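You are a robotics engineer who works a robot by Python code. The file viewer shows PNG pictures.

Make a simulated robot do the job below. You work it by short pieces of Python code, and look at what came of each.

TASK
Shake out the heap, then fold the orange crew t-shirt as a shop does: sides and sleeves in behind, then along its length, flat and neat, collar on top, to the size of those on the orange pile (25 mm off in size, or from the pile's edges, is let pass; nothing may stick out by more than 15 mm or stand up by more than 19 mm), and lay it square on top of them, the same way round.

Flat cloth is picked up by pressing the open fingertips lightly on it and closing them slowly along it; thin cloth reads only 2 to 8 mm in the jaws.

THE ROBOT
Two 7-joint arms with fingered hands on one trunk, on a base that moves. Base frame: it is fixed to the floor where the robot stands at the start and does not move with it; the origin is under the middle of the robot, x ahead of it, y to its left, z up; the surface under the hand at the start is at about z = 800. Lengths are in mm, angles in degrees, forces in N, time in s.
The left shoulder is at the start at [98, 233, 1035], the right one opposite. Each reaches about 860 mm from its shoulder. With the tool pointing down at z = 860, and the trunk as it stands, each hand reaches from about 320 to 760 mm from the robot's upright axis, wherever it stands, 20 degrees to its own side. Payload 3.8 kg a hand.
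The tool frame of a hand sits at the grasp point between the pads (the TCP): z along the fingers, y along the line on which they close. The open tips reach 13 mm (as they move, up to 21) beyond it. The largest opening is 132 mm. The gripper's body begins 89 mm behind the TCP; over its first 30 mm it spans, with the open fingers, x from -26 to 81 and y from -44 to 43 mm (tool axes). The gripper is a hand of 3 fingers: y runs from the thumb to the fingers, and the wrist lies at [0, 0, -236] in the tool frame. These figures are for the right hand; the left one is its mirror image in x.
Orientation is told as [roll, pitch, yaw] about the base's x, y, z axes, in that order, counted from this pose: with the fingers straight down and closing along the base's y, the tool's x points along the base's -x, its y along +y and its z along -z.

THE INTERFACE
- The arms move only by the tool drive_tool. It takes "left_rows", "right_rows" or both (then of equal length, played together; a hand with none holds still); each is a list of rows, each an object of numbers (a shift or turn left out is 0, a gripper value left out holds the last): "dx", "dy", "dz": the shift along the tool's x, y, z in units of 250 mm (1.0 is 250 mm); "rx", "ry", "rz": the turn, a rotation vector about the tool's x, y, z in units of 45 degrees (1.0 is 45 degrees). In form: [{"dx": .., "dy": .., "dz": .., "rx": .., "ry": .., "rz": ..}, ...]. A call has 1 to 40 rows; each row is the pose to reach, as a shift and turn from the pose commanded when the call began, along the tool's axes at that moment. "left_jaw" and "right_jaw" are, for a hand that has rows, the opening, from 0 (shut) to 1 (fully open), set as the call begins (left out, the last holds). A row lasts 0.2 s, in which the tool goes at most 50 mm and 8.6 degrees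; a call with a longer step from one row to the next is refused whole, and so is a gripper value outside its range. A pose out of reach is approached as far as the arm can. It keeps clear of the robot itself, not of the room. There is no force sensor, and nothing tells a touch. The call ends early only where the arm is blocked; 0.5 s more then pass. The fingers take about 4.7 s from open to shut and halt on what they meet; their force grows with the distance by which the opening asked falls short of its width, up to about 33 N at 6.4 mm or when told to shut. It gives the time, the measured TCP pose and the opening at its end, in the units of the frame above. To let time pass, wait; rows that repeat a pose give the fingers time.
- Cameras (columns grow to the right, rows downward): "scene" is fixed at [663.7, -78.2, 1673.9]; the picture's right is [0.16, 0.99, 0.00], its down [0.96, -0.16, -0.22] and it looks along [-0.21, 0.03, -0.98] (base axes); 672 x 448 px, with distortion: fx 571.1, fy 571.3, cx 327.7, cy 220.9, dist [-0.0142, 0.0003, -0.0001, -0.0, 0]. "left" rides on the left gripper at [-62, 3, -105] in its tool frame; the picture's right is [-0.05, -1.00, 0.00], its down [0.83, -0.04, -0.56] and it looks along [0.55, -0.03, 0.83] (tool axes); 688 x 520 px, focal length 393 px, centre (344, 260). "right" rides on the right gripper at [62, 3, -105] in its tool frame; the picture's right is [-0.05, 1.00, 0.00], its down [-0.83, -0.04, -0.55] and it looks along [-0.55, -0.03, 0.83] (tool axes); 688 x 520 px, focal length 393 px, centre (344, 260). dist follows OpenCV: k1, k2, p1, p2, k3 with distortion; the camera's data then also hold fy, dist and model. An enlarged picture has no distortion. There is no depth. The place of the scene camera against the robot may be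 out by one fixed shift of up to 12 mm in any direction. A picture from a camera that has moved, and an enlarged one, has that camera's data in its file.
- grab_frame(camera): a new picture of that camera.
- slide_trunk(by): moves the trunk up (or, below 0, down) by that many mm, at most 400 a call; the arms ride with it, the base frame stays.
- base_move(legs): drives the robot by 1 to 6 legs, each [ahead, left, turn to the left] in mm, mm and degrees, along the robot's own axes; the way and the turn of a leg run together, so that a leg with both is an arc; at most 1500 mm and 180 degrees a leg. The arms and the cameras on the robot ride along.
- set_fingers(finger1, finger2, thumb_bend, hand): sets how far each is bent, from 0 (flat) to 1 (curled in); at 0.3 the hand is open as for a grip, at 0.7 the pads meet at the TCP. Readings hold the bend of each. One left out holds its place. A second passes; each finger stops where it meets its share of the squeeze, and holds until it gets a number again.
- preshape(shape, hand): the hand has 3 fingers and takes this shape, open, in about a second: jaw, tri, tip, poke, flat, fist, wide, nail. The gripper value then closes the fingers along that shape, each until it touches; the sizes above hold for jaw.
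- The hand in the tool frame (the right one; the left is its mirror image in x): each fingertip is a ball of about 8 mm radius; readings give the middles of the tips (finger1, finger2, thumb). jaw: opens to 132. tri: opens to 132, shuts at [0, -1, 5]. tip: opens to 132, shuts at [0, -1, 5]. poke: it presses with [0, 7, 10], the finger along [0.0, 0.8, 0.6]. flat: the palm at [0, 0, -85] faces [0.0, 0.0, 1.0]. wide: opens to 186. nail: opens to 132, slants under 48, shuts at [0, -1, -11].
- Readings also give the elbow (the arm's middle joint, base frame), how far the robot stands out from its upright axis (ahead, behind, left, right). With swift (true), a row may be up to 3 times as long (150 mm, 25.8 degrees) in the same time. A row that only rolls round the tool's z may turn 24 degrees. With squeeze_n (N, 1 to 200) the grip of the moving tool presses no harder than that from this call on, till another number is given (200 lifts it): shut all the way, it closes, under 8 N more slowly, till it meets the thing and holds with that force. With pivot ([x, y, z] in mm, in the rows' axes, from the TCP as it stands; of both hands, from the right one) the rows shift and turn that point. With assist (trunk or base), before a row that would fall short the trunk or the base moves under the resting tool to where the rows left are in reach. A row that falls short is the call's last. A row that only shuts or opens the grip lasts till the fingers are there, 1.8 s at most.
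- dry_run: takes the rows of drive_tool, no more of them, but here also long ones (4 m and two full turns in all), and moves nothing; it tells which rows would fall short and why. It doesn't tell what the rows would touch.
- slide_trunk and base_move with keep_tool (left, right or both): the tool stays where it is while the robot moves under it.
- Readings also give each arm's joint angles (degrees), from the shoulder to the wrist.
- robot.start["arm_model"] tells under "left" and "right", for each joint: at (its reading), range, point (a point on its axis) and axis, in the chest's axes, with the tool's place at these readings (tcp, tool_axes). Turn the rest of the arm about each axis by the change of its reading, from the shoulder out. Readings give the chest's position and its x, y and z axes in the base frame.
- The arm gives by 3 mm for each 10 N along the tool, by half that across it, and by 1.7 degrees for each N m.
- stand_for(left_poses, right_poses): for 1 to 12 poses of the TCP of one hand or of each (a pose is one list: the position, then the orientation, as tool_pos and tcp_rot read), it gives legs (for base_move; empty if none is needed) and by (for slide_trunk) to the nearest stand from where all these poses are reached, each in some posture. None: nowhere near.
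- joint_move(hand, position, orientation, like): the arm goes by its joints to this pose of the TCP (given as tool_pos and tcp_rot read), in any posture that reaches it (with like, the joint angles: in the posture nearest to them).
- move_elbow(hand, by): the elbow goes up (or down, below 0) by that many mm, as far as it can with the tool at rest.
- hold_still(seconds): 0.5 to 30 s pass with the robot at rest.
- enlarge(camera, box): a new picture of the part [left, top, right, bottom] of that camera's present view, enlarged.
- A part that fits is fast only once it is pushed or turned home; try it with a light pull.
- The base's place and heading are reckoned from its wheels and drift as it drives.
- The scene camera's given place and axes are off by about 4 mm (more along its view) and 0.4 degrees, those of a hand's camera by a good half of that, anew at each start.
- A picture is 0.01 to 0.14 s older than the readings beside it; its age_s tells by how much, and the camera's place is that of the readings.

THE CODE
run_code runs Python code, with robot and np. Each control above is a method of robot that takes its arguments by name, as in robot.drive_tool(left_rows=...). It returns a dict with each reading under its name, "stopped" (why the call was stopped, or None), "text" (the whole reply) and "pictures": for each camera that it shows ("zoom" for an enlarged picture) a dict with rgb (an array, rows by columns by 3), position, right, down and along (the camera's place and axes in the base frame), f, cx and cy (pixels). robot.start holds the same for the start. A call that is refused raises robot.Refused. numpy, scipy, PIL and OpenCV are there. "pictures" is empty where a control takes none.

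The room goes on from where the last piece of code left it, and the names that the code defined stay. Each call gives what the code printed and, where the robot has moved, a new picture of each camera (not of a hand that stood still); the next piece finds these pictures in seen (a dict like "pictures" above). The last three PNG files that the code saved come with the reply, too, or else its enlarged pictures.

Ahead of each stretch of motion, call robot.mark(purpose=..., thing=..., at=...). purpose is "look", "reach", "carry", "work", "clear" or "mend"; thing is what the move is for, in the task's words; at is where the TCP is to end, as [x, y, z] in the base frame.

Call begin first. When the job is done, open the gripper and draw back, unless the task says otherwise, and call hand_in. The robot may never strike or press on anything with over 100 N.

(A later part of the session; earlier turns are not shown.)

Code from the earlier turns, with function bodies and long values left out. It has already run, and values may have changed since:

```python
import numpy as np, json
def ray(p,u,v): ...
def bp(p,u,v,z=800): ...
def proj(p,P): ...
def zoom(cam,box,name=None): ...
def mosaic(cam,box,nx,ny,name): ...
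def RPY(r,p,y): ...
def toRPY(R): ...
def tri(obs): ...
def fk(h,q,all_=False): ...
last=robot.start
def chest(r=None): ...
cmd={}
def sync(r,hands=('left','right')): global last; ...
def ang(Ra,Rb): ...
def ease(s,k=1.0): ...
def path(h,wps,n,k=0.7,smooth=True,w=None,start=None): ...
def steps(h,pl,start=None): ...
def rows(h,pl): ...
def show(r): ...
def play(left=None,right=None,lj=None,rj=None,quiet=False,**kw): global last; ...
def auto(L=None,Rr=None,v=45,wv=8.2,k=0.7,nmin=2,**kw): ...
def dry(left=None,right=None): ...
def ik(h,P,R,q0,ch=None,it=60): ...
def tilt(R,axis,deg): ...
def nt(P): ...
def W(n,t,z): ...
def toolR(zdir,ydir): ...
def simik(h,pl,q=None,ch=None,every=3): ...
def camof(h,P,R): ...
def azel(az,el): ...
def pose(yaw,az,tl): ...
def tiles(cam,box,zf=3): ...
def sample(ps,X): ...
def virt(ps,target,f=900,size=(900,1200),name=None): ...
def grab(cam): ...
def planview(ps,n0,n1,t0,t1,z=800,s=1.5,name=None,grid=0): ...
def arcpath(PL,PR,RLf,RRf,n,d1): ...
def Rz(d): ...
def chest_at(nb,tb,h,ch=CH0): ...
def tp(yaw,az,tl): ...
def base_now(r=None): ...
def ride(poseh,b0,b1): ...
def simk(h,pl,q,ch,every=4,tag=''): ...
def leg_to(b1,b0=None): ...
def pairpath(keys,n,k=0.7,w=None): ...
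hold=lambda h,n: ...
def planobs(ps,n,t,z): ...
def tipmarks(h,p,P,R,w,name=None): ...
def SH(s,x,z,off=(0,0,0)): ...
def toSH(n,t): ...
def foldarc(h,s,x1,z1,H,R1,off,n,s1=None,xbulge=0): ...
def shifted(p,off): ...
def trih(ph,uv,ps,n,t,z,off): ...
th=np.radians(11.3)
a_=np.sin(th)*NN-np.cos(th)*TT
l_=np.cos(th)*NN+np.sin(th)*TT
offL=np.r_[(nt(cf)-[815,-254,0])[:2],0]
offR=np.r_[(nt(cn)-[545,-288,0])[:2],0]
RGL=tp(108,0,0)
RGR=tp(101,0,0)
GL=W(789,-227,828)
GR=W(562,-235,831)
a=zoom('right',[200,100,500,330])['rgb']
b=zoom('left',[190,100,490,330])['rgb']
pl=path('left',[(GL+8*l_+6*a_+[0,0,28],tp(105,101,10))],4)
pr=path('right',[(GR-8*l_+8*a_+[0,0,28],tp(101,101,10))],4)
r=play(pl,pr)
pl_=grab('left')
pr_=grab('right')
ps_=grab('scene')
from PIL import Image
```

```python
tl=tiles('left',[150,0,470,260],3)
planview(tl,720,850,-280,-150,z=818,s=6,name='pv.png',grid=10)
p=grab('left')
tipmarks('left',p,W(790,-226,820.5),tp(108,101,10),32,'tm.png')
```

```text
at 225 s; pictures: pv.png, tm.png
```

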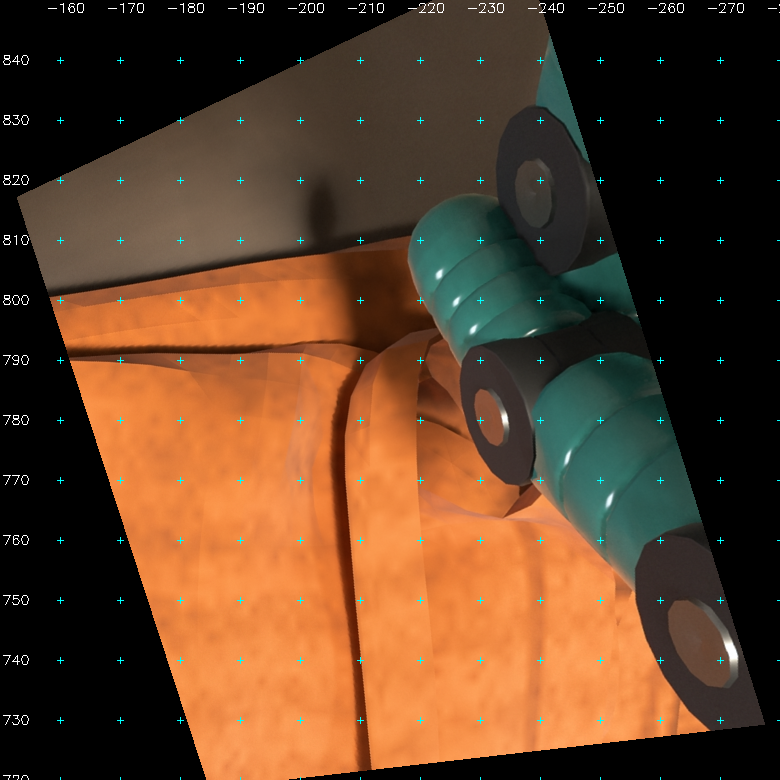

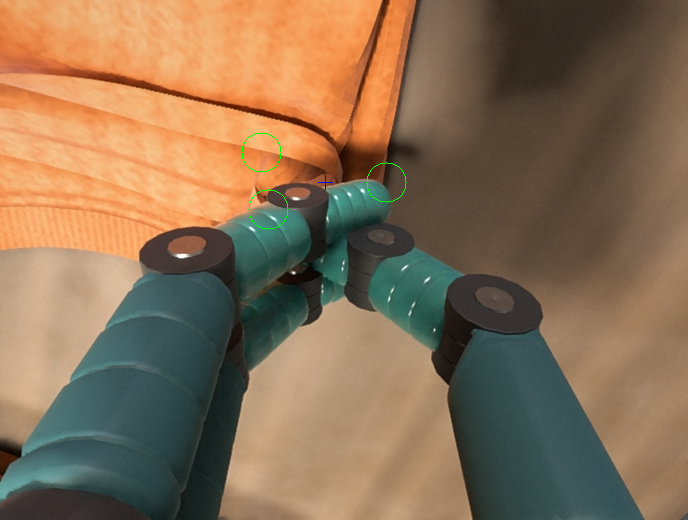

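```python
Pg=W(789,-223,821); Rg=tp(108,101,10)
robot.mark(purpose='mend',thing='far hem corner of the orange t-shirt',at=list(map(float,Pg)))
pl=path('left',[(W(792,-225,845),Rg),(Pg,Rg)],8)
d=dry(pl,None); print(d['text'][:200])
r=play(pl,None,lj=30); show(r)
```

```text
every row is in reach
left fingertips at the last pose, as now bent (base frame): [[709.0, -408.0, 822.0], [709.0, -431.0, 817.0], [696.0, -421.0, 823.0]]
every row is in reach
left fingertips at the last pose, as now bent (base frame): [[709.0, -408.0, 822.0], [709.0, -431.0, 817.0], [696.0, -421.0, 823.0]]
t 227.7 stopped None
  left [703.7, -420.5, 821.5] [-1.3, -9.9, 93.1] w 30.1 q [117.5, 68.1, -82.6, 84.6, 96.9, -95.1, -94.7]
  right [473.1, -380.6, 858.9] [-0.2, -10.0, 86.1] w 0.0 q [130.6, 22.7, -75.5, 93.1, -76.0, 81.0, 62.6]
t 227.7 stopped None
  left [703.7, -420.5, 821.5] [-1.3, -9.9, 93.1] w 30.1 q [117.5, 68.1, -82.6, 84.6, 96.9, -95.1, -94.7]
  right [473.1, -380.6, 858.9] [-0.2, -10.0, 86.1] w 0.0 q [130.6, 22.7, -75.5, 93.1, -76.0, 81.0, 62.6]
at 228 s; pictures: scene, left
```

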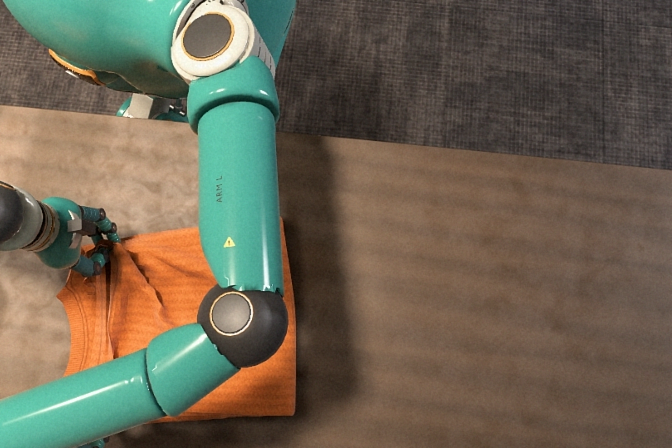

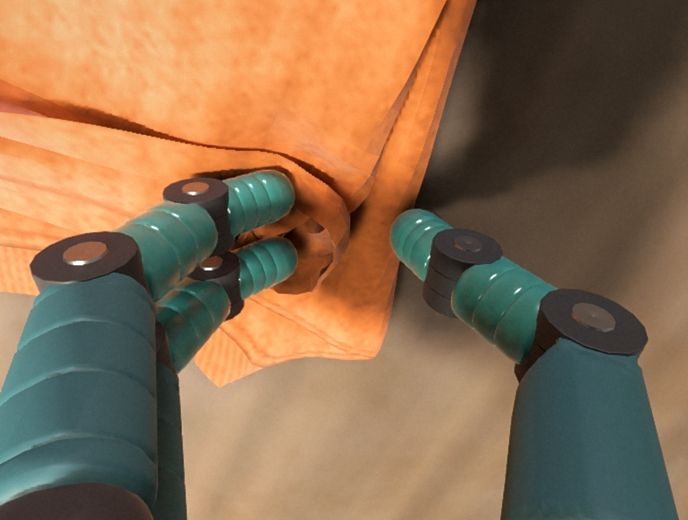

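```python
zoom('left',[220,120,500,340],'zl.png')
print({k:v for k,v in last.items() if 'tip' in k or 'finger' in k} if isinstance(last,dict) else '')
print(last['text'][:1500])
```

```text
{'left_fingertips': [[-12.1, 22.9, 4.3], [12.3, 22.0, 5.2], [-0.2, -23.5, 3.8]], 'right_fingertips': [[12.4, 6.6, 6.5], [-11.7, 6.1, 6.7], [0.0, -6.6, 5.4]]}
time: 227.7
left_tool_pos: [703.7, -420.5, 821.5]
left_tcp_rot: [-1.3, -9.9, 93.1]
left_gripper_width: 30.1
left_shape: jaw
left_bend: [0.61, 0.61, 0.61]
left_fingertips: [[-12.1, 22.9, 4.3], [12.3, 22.0, 5.2], [-0.2, -23.5, 3.8]]
left_joint angles: [117.5, 68.1, -82.6, 84.6, 96.9, -95.1, -94.7]
left_elbow: [632.0, -171.0, 1072.9]
right_tool_pos: [473.1, -380.6, 858.9]
right_tcp_rot: [-0.2, -10.0, 86.1]
right_gripper_width: 0.0
right_shape: jaw
right_bend: [0.71, 0.7, 0.7]
right_fingertips: [[12.4, 6.6, 6.5], [-11.7, 6.1, 6.7], [0.0, -6.6, 5.4]]
right_joint angles: [130.6, 22.7, -75.5, 93.1, -76.0, 81.0, 62.6]
right_elbow: [290.9, -662.2, 1087.1]
left joints allow a turn about the tool's z of: [70.0, -270.0]
trunk travel left (down, up): [-322.0, 160.0]
robot x, y, heading: [88.2, -263.0, -39.8]
stands out: [650.0, 280.0, 500.0, 300.0]
chest position: [125.5, -298.9, 1023.8]
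chest axes: [[0.6565, -0.5509, -0.5152], [0.6428, 0.766, 0.0], [0.3946, -0.3312, 0.8571]]
at 228 s; pictures: zl.png
```

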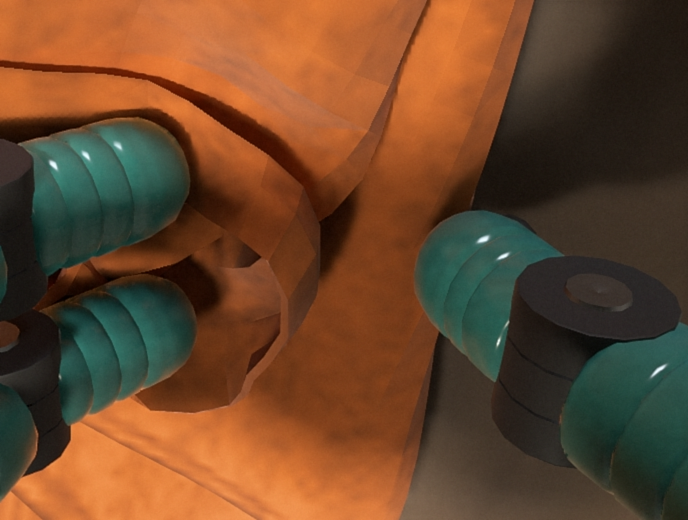

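```python
r=play(hold('left',6),None,lj=0,quiet=True)
print(r['left_fingertips'], r['left_tool_pos'])
zoom('left',[220,120,500,340],'zl.png')
```

```text
[[-12.1, 5.7, 5.6], [11.7, 5.0, 5.4], [0.4, -9.2, 5.5]] [703.7, -420.4, 821.3]
at 229 s; pictures: scene, left, zl.png
```

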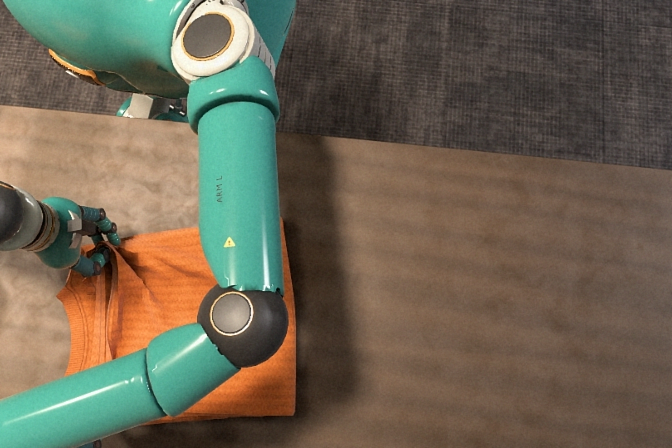

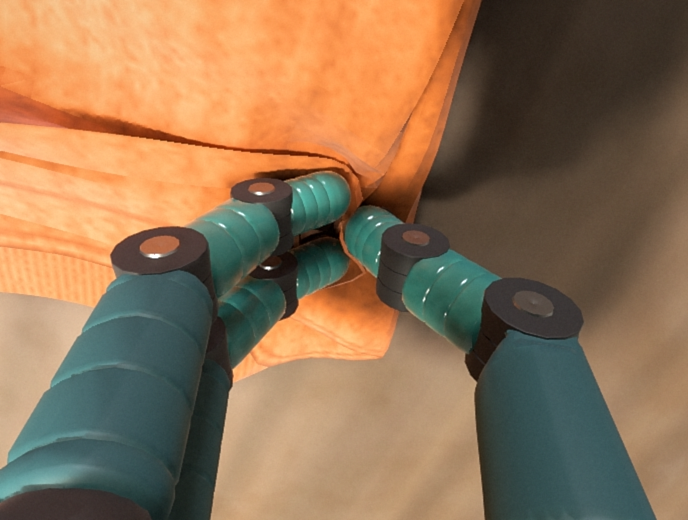

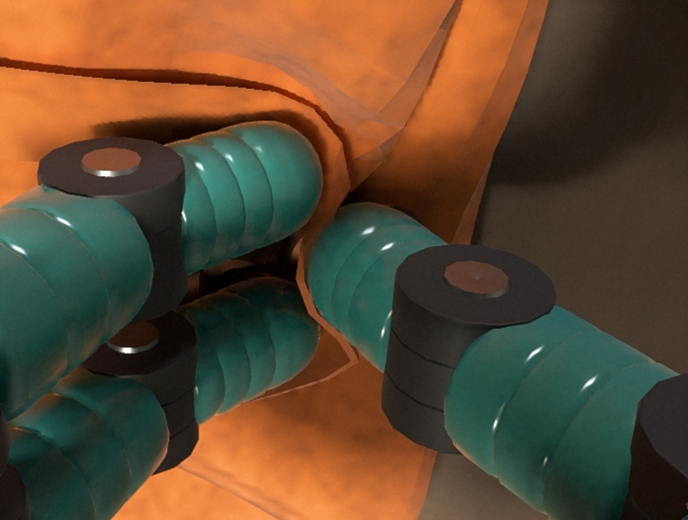

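```python
Pt=W(800,-236,856)
robot.mark(purpose='work',thing='hem of the orange t-shirt',at=list(map(float,Pt)))
pl=path('left',[(W(791,-225,838),tp(106,101,10)),(Pt,tp(101,101,12))],6)
r=play(pl,None,quiet=True); print(r['left_fingertips'], r['left_tool_pos'], r['right_fingertips'])
zoom('scene',[30,190,300,448],'zs.png'); p=grab('right'); Image.fromarray(p['rgb']).save('R.png')
```

```text
[[-12.2, 3.7, 5.9], [12.2, -1.9, 3.8], [-0.2, -4.2, 2.9]] [711.0, -436.1, 856.1] [[12.4, 6.6, 6.5], [-11.7, 6.1, 6.7], [0.0, -6.6, 5.4]]
at 232 s; pictures: scene, left, zs.png, R.png
```

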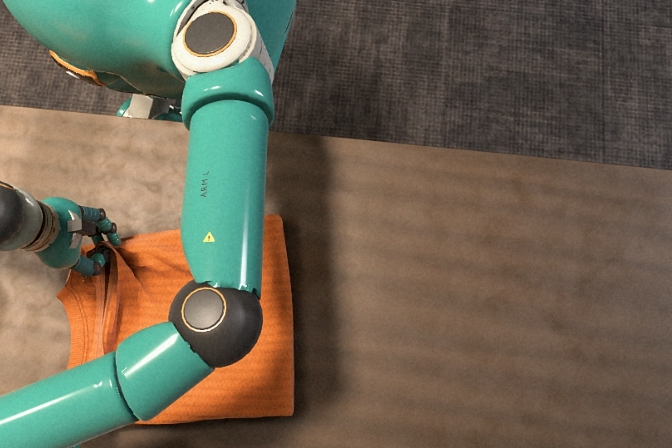

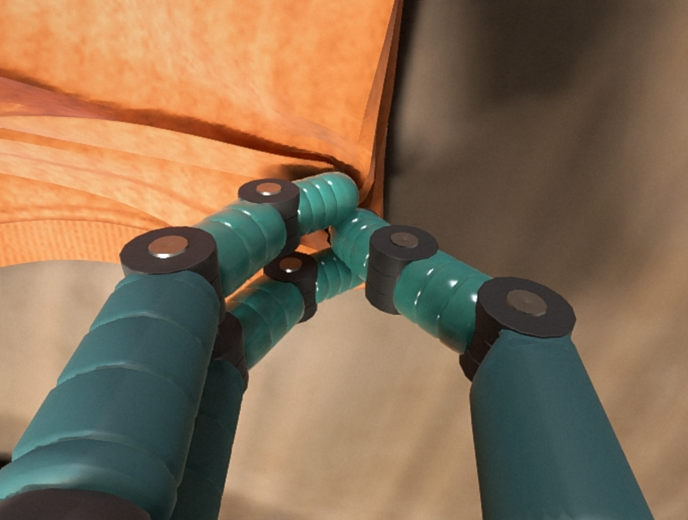

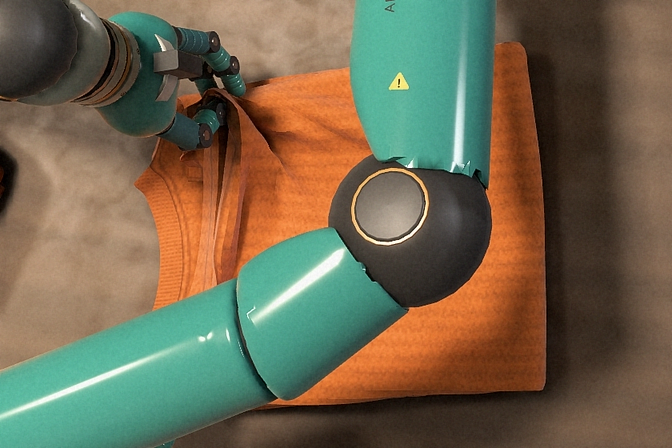

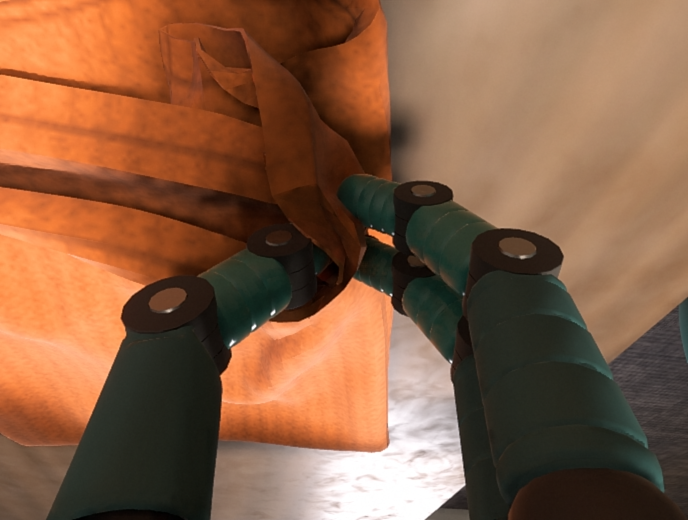

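```python
zoom('left',[220,100,460,290],'zl.png'); zoom('left',[0,30,260,290],'zl2.png'); zoom('scene',[50,380,200,448],'zs.png')
```

```text
at 235 s; pictures: zl.png, zl2.png, zs.png
```

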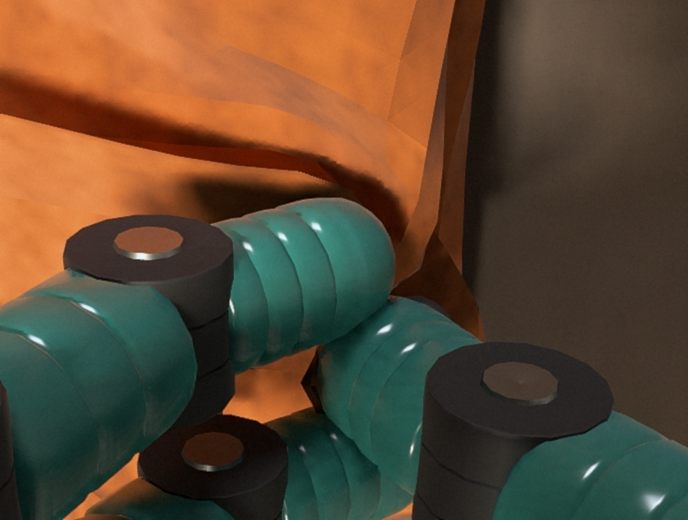

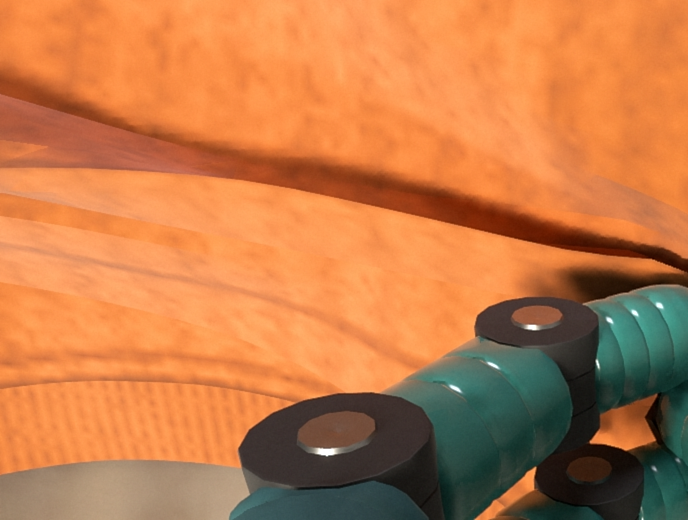

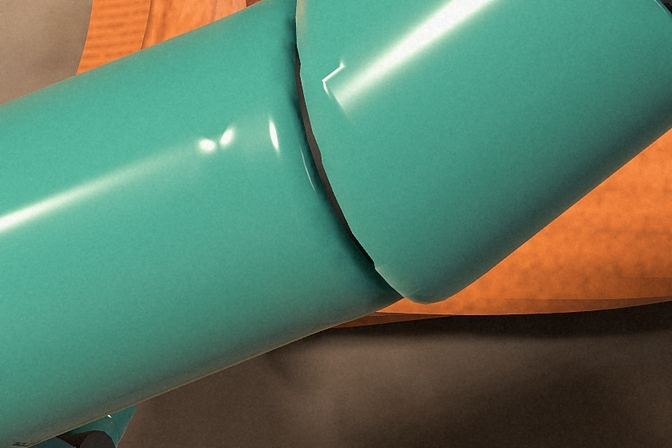

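```python
ts=tiles('scene',[30,190,330,448],3)
planview(ts,430,880,-380,110,z=812,s=2,name='pv.png',grid=50)
print(offL,offR,th)
```

```text
[  5.8 -10.3   0. ] [ 3.1 -0.4  0. ] 0.19722220547535926
at 235 s; pictures: pv.png
```

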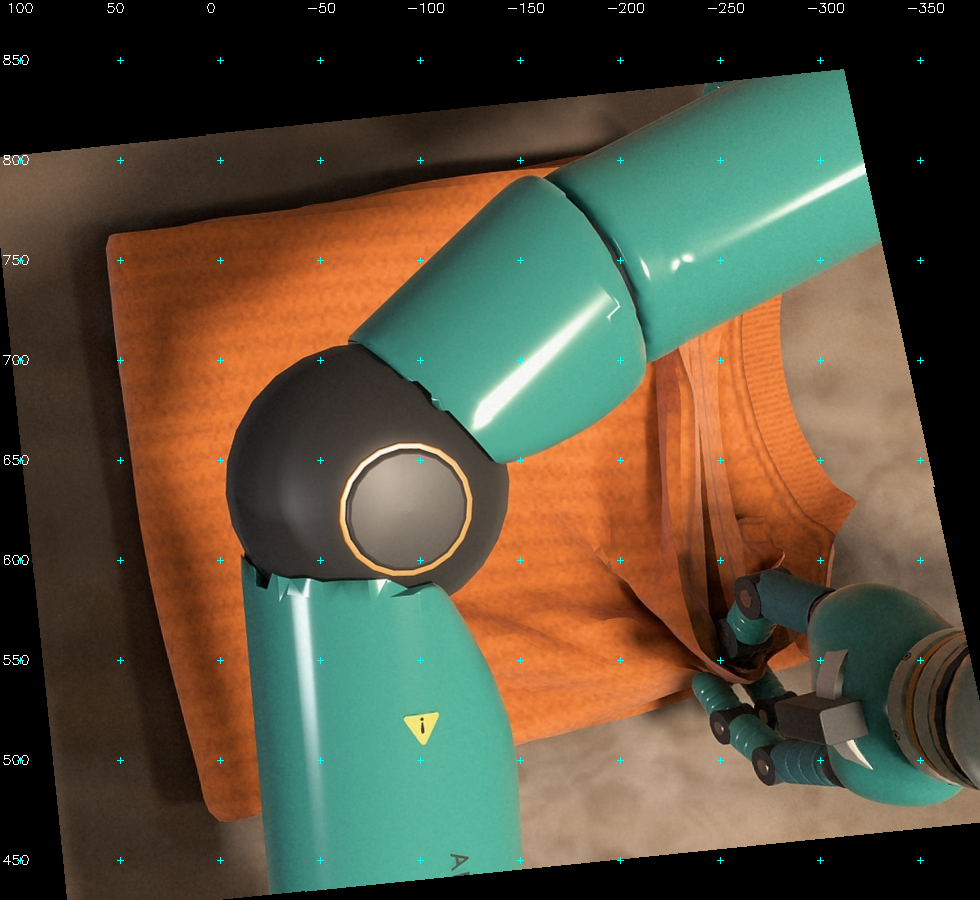

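```python
keys=[(W(806,-248,852),tp(101,101,24),W(553,-262,854),tp(101,101,24)),
      (W(810,-256,842),tp(101,101,38),W(552,-274,843),tp(101,101,36))]
pl,pr=pairpath(keys,9)
print(steps('left',pl),steps('right',pr))
d=dry(pl,pr); print(d['text'][:900])
```

```text
(np.float64(3.91373659370688), np.float64(4.025240054869687)) (np.float64(5.0917125688482825), np.float64(4.025240054869689))
every row is in reach
left fingertips at the last pose, as now bent (base frame): [[713.0, -444.0, 845.0], [719.0, -465.0, 832.0], [720.0, -456.0, 840.0]]
right fingertips at the last pose, as now bent (base frame): [[455.0, -413.0, 831.0], [457.0, -394.0, 845.0], [469.0, -405.0, 839.0]]
every row is in reach
left fingertips at the last pose, as now bent (base frame): [[713.0, -444.0, 845.0], [719.0, -465.0, 832.0], [720.0, -456.0, 840.0]]
right fingertips at the last pose, as now bent (base frame): [[455.0, -413.0, 831.0], [457.0, -394.0, 845.0], [469.0, -405.0, 839.0]]
at 235 s; pictures: scene
```

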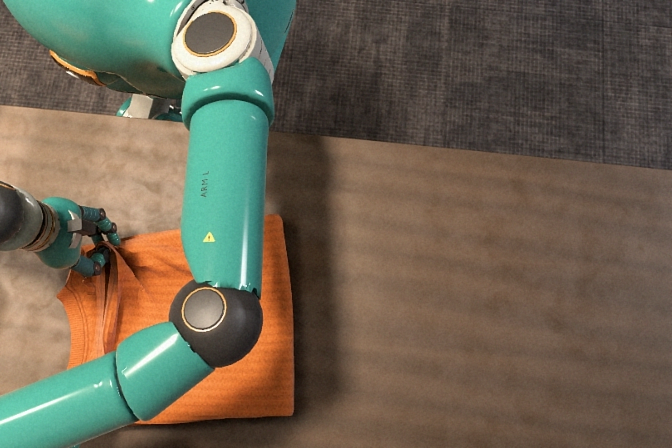

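```python
robot.mark(purpose='work',thing='hem of the orange t-shirt',at=list(map(float,pl[-1][0])))
r=play(pl,pr,quiet=True); print(r['left_fingertips'], r['right_fingertips'], r['stopped'])
ts=tiles('scene',[30,190,330,448],3)
planview(ts,430,880,-380,110,z=812,s=2,name='pv.png',grid=50)
```

```text
[[-12.4, 4.2, 5.4], [11.9, -3.9, 3.5], [-0.2, -4.2, 2.9]] [[12.4, 6.6, 6.5], [-11.7, 6.1, 6.7], [0.0, -6.6, 5.4]] None
at 238 s; pictures: scene, right, left, pv.png
```

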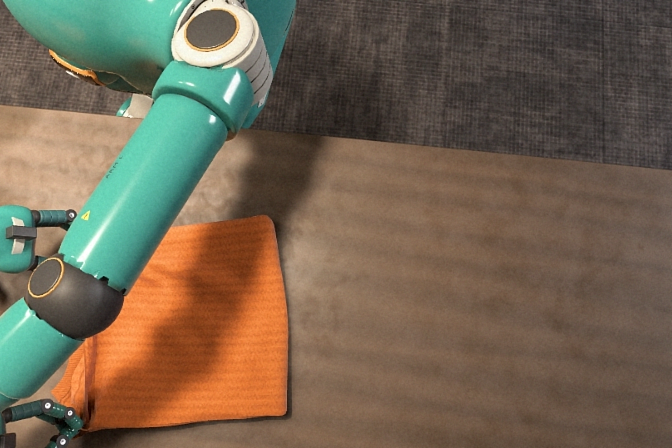

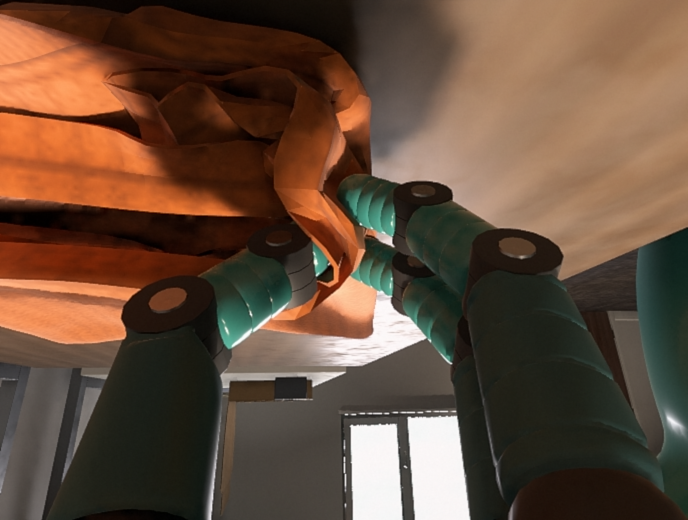

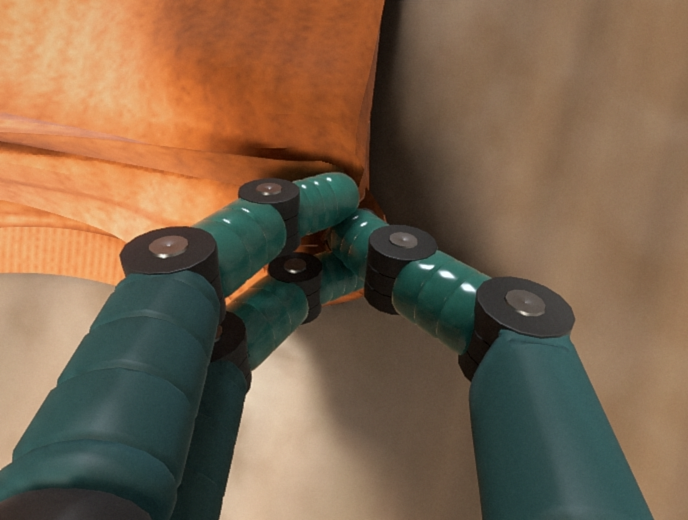

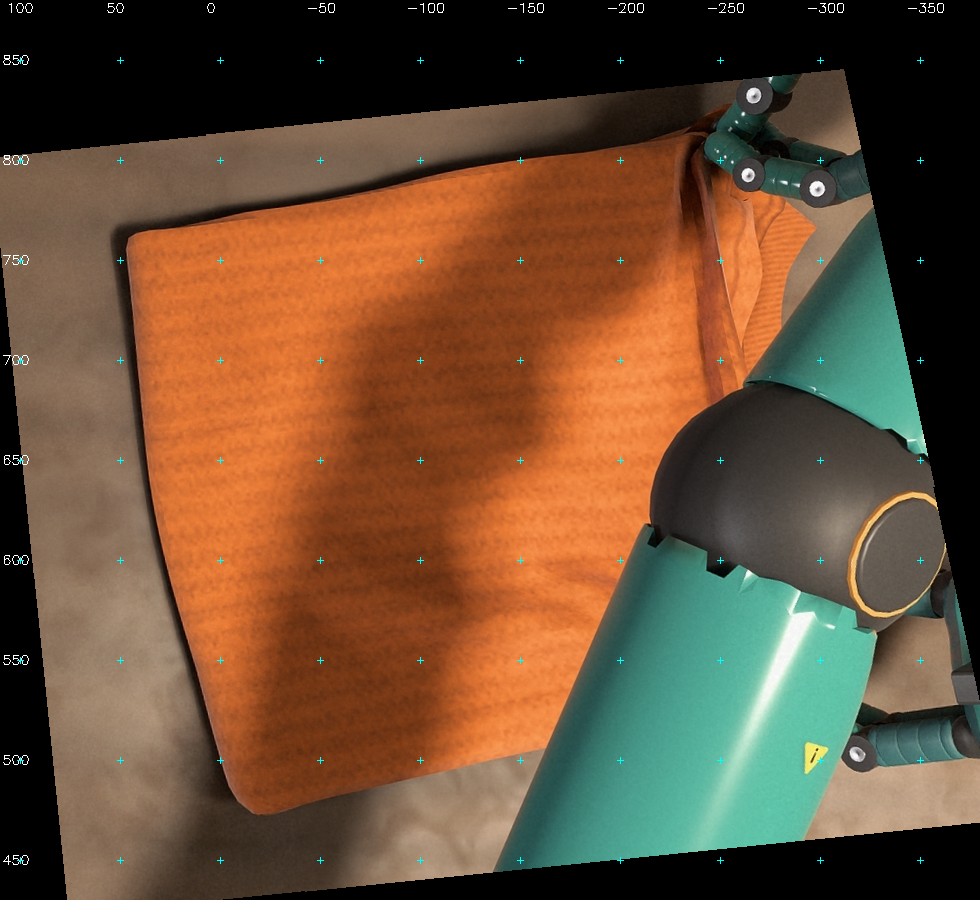

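```python
zoom('scene',[40,325,160,448],'zs.png'); zoom('left',[0,60,400,360],'zl.png'); zoom('right',[0,0,420,360],'zr.png')
```

```text
at 238 s; pictures: zs.png, zl.png, zr.png
```

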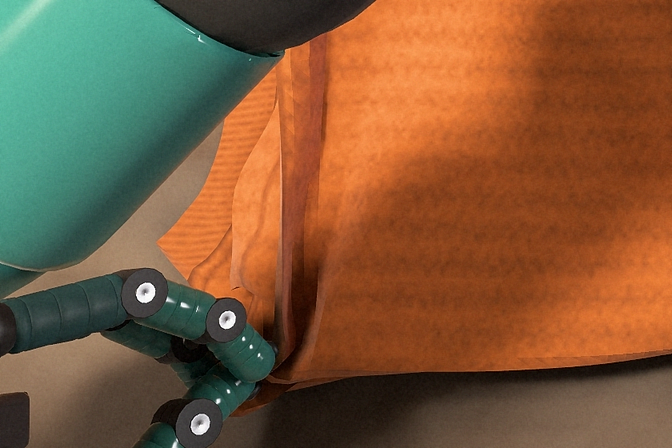

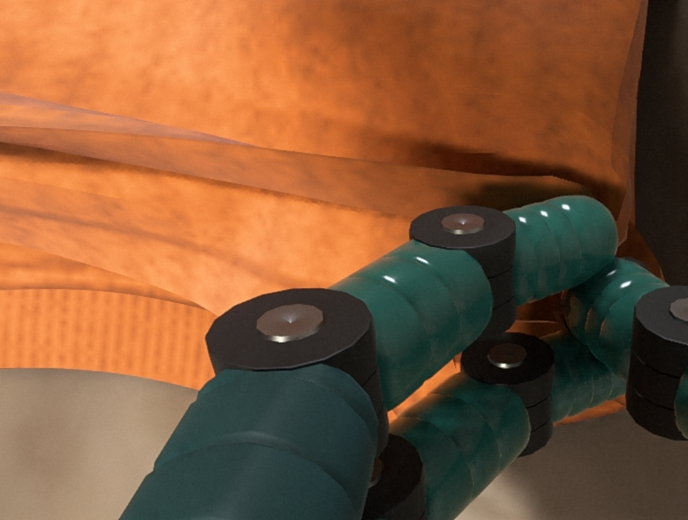

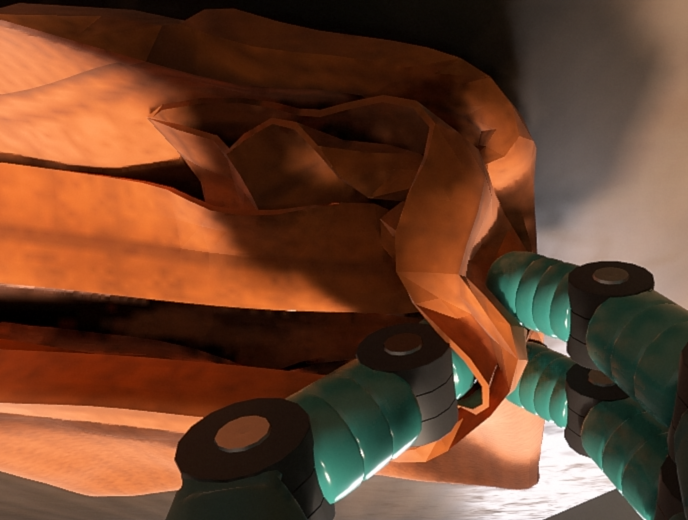

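```python
keys=[(W(814,-258,833),tp(101,101,42),W(550,-277,833),tp(101,101,39))]
pl,pr=pairpath(keys,4)
d=dry(pl,pr); print(d['text'][:100])
robot.mark(purpose='work',thing='hem of the orange t-shirt',at=list(map(float,pl[-1][0])))
r=play(pl,pr,quiet=True); print(r['left_fingertips'], r['right_fingertips'], r['stopped'], r['left_tool_pos'], r['right_tool_pos'])
zoom('scene',[40,325,160,448],'zs.png'); zoom('left',[0,60,400,360],'zl.png'); zoom('right',[0,0,420,360],'zr.png')
```

```text
every row is in reach
left fingertips at the last pose, as now bent (base frame): [[716.0, -448.0, 837.0], [723.0, -468.0, 823.0], [723.0, -459.0, 831.0]]
right fingertips at the last pose, as now bent (base frame): [[453.0, -415.0, 821.0], [454.0, -397.0, 836.0], [466.0, -408.0, 829.0]]
every row is in reach
left fingertips at the last pose, as now bent (base frame): [[716.0, -448.0, 8
[[-11.8, 4.5, 5.9], [11.9, -3.9, 3.5], [-0.2, -4.2, 2.9]] [[12.4, 6.6, 6.5], [-11.7, 6.1, 6.7], [0.0, -6.6, 5.4]] None [718.4, -460.9, 833.2] [458.8, -410.2, 833.3]
at 239 s; pictures: scene, right, left, zs.png, zl.png, zr.png
```

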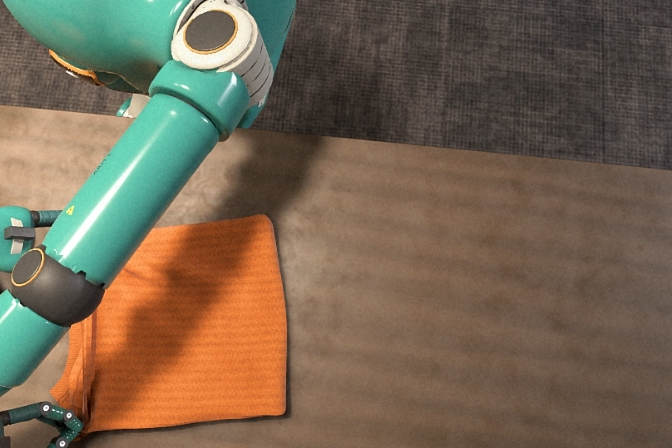

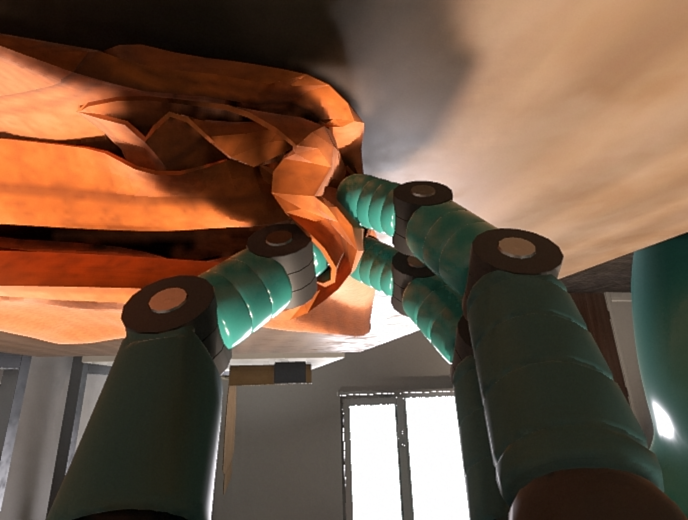

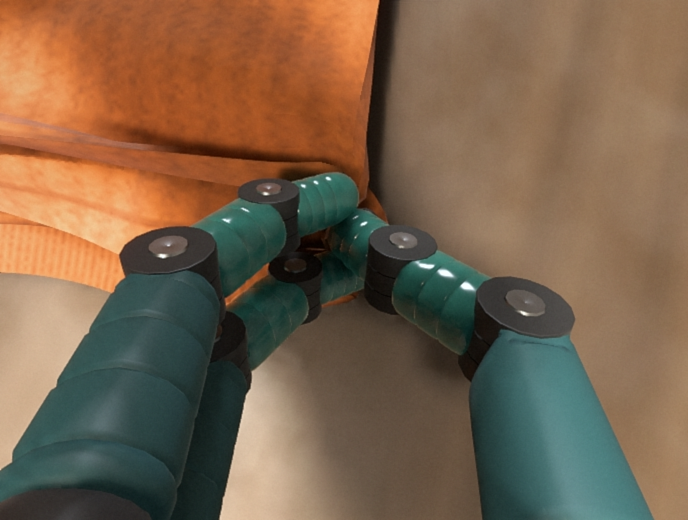

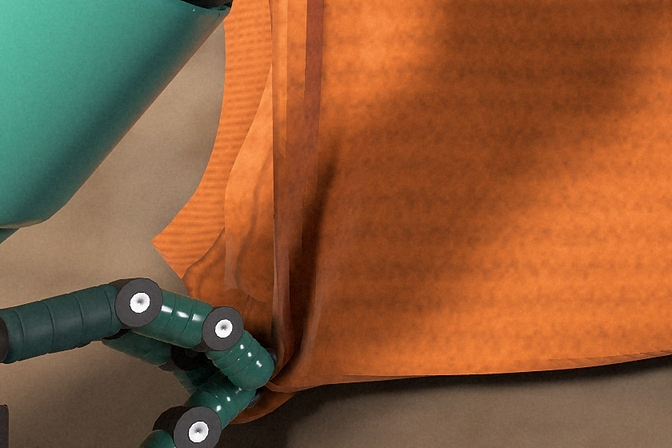

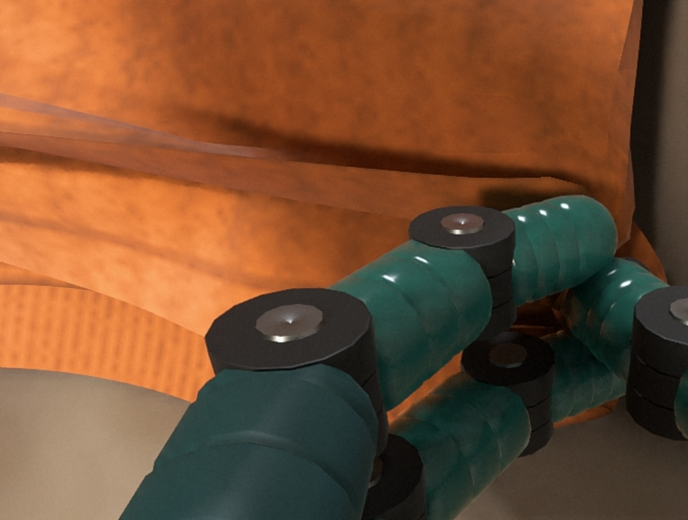

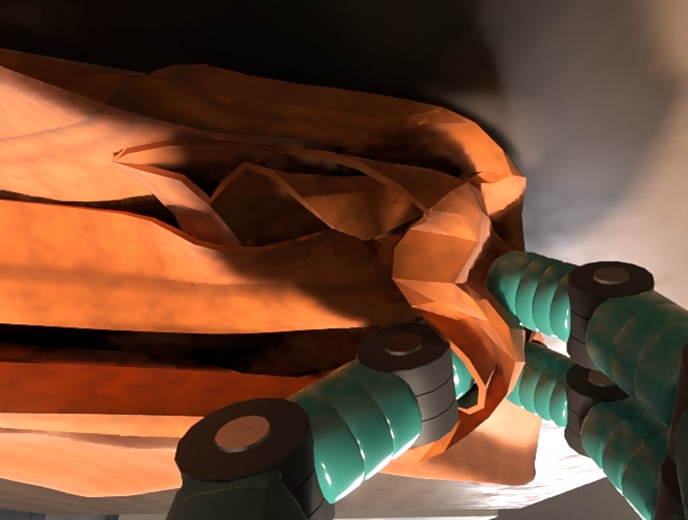

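```python
Lh=W(797,-272,888); Rh=W(572,-292,888)
Lw=[(W(814,-278,848),tp(101,101,40)),(W(810,-284,880),tp(125,101,26)),(Lh,tp(191,101,12))]
Rw=[(W(550,-297,848),tp(101,101,37)),(W(555,-302,880),tp(125,101,24)),(Rh,tp(191,101,12))]
pl,pr=auto(Lw,Rw,v=14,wv=7.5)
print(len(pl),steps('left',pl),steps('right',pr))
d=dry(hold('left',3)+pl,hold('right',3)+pr); print(d['text'][:300])
```

```text
21 (np.float64(13.271520761939618), np.float64(6.38219213569456)) (np.float64(13.159441302007485), np.float64(6.329041379565629))
every row is in reach
left fingertips at the last pose, as now bent (base frame): [[687.0, -471.0, 881.0], [711.0, -466.0, 886.0], [699.0, -465.0, 886.0]]
right fingertips at the last pose, as now bent (base frame): [[488.0, -436.0, 881.0], [464.0, -434.0, 881.0], [477.0, -423.0, 885.0]]
every row is in reach
left fingertips at the last pose, as now bent (base frame): [[687.0, -471.0, 881.0], [711.0, -466.0, 886.0], [699.0, -465.0, 886.0]]
right fingertips at the last pose, as now bent (base frame): [[488.0, -436.0, 881.0], [464.0, -434.0, 881.0], [477.0, -423.0, 885.0]]
at 239 s; pictures: scene
```

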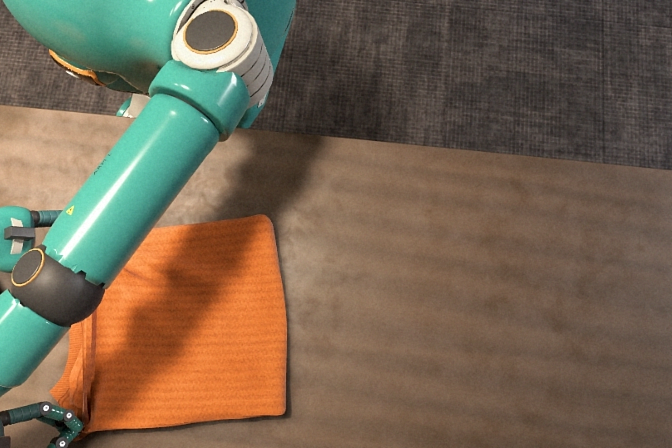

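```python
robot.mark(purpose='clear',thing='hem of the orange t-shirt',at=list(map(float,pl[6][0])))
r=play(hold('left',4)+pl[:7],hold('right',4)+pr[:7],lj=16,rj=16,quiet=True)
pa=grab('right'); pb=grab('left')
robot.mark(purpose='reach',thing='collar end of the folded orange t-shirt',at=list(map(float,pl[-1][0])))
r=play(pl[7:],pr[7:],lj=48,rj=48)
Image.fromarray(np.hstack([pb['rgb'],pa['rgb']])).save('mid.png')
```

```text
t 245.9 stopped None
  left [698.8, -469.9, 888.3] [-11.8, -0.2, 175.8] w 47.7 q [141.8, 56.9, -111.8, 70.9, 116.5, -91.2, -18.5]
  right [476.9, -430.7, 888.4] [-12.0, 0.2, 175.9] w 47.5 q [123.9, 27.5, -64.0, 92.8, -79.0, 91.3, -32.0]
at 246 s; pictures: scene, right, left, mid.png
```

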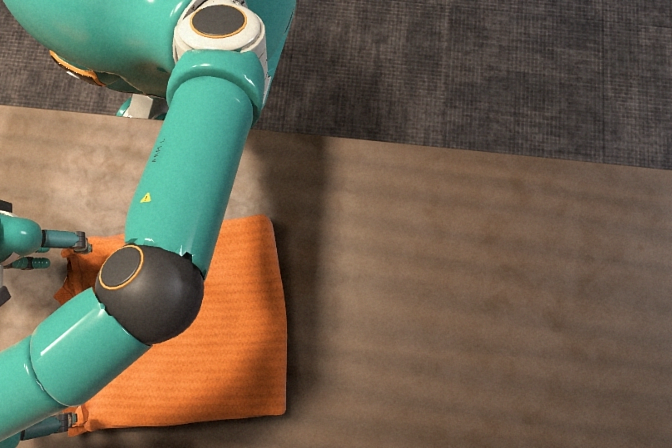

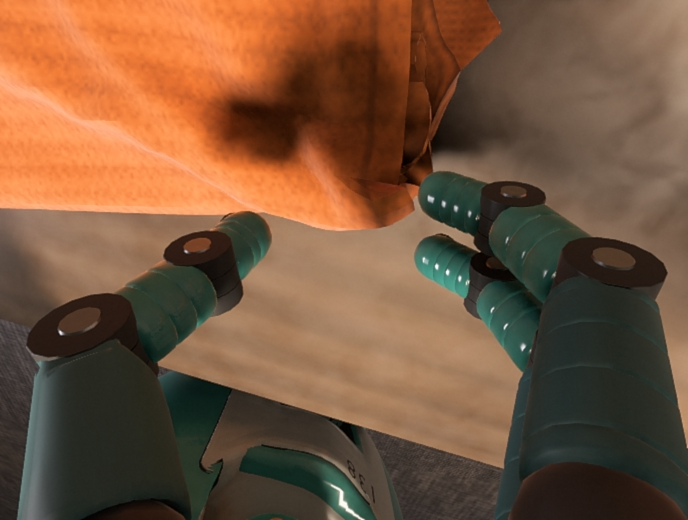

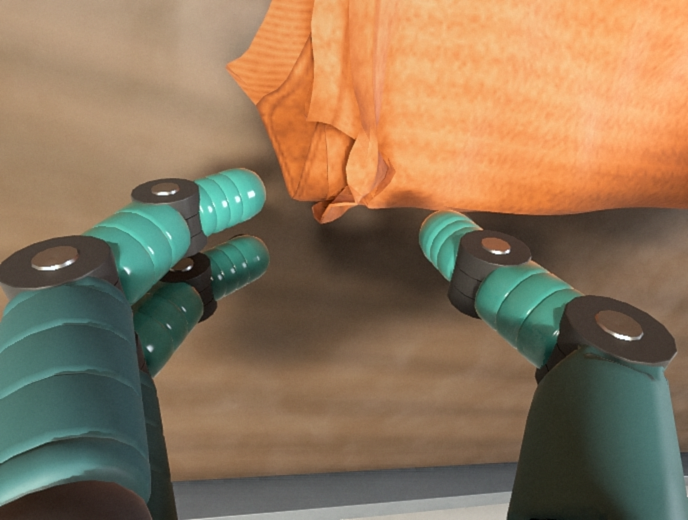

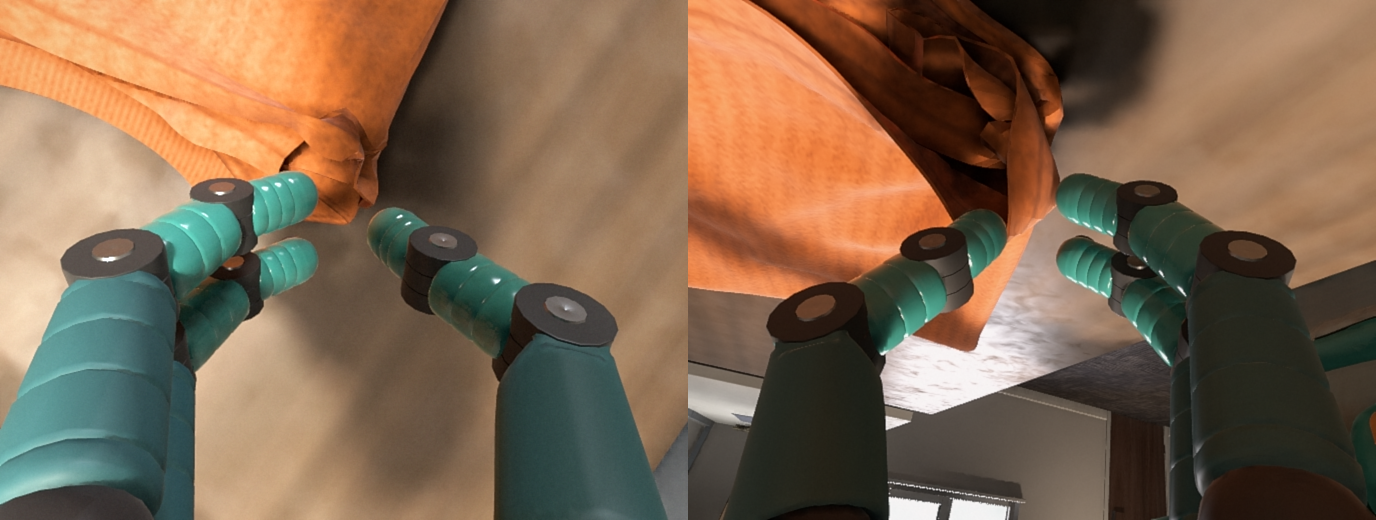

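```python
tl=tiles('left',[200,0,480,260],3); tr=tiles('right',[240,0,520,260],3)
planview(tl,720,850,-320,-190,z=812,s=6,name='pvl.png',grid=10)
planview(tr,510,650,-340,-210,z=812,s=6,name='pvr.png',grid=10)
zoom('left',[250,90,450,240],'zl.png')
```

```text
at 246 s; pictures: pvl.png, pvr.png, zl.png
```

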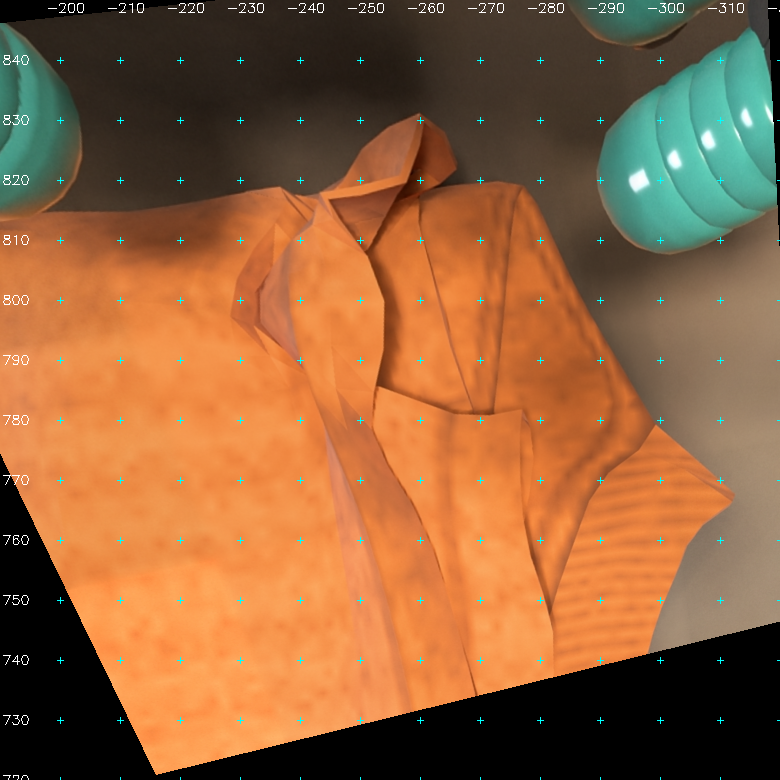

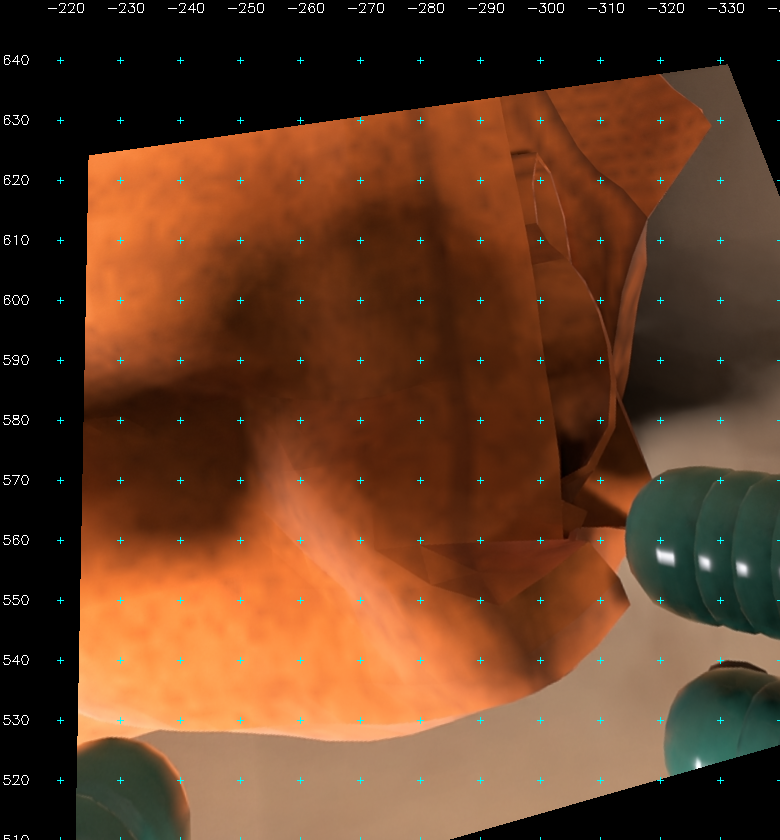

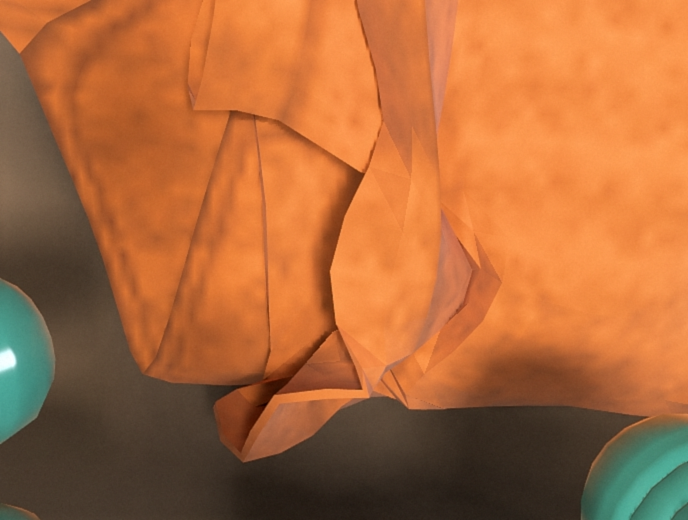

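```python
zoom('right',[290,60,510,250],'zr.png')
pL=grab('left'); pR=grab('right')
tipmarks('left',pL,W(798,-265,817),tp(195,101,12),56,'tml.png')
tipmarks('right',pR,W(574,-294,817),tp(187,101,12),46,'tmr.png')
print(nt(pL['position']),nt(pR['position']))
```

```text
[ 741.5 -307.8  989.6] [ 637.7 -304.7  990.4]
at 246 s; pictures: zr.png, tml.png, tmr.png
```

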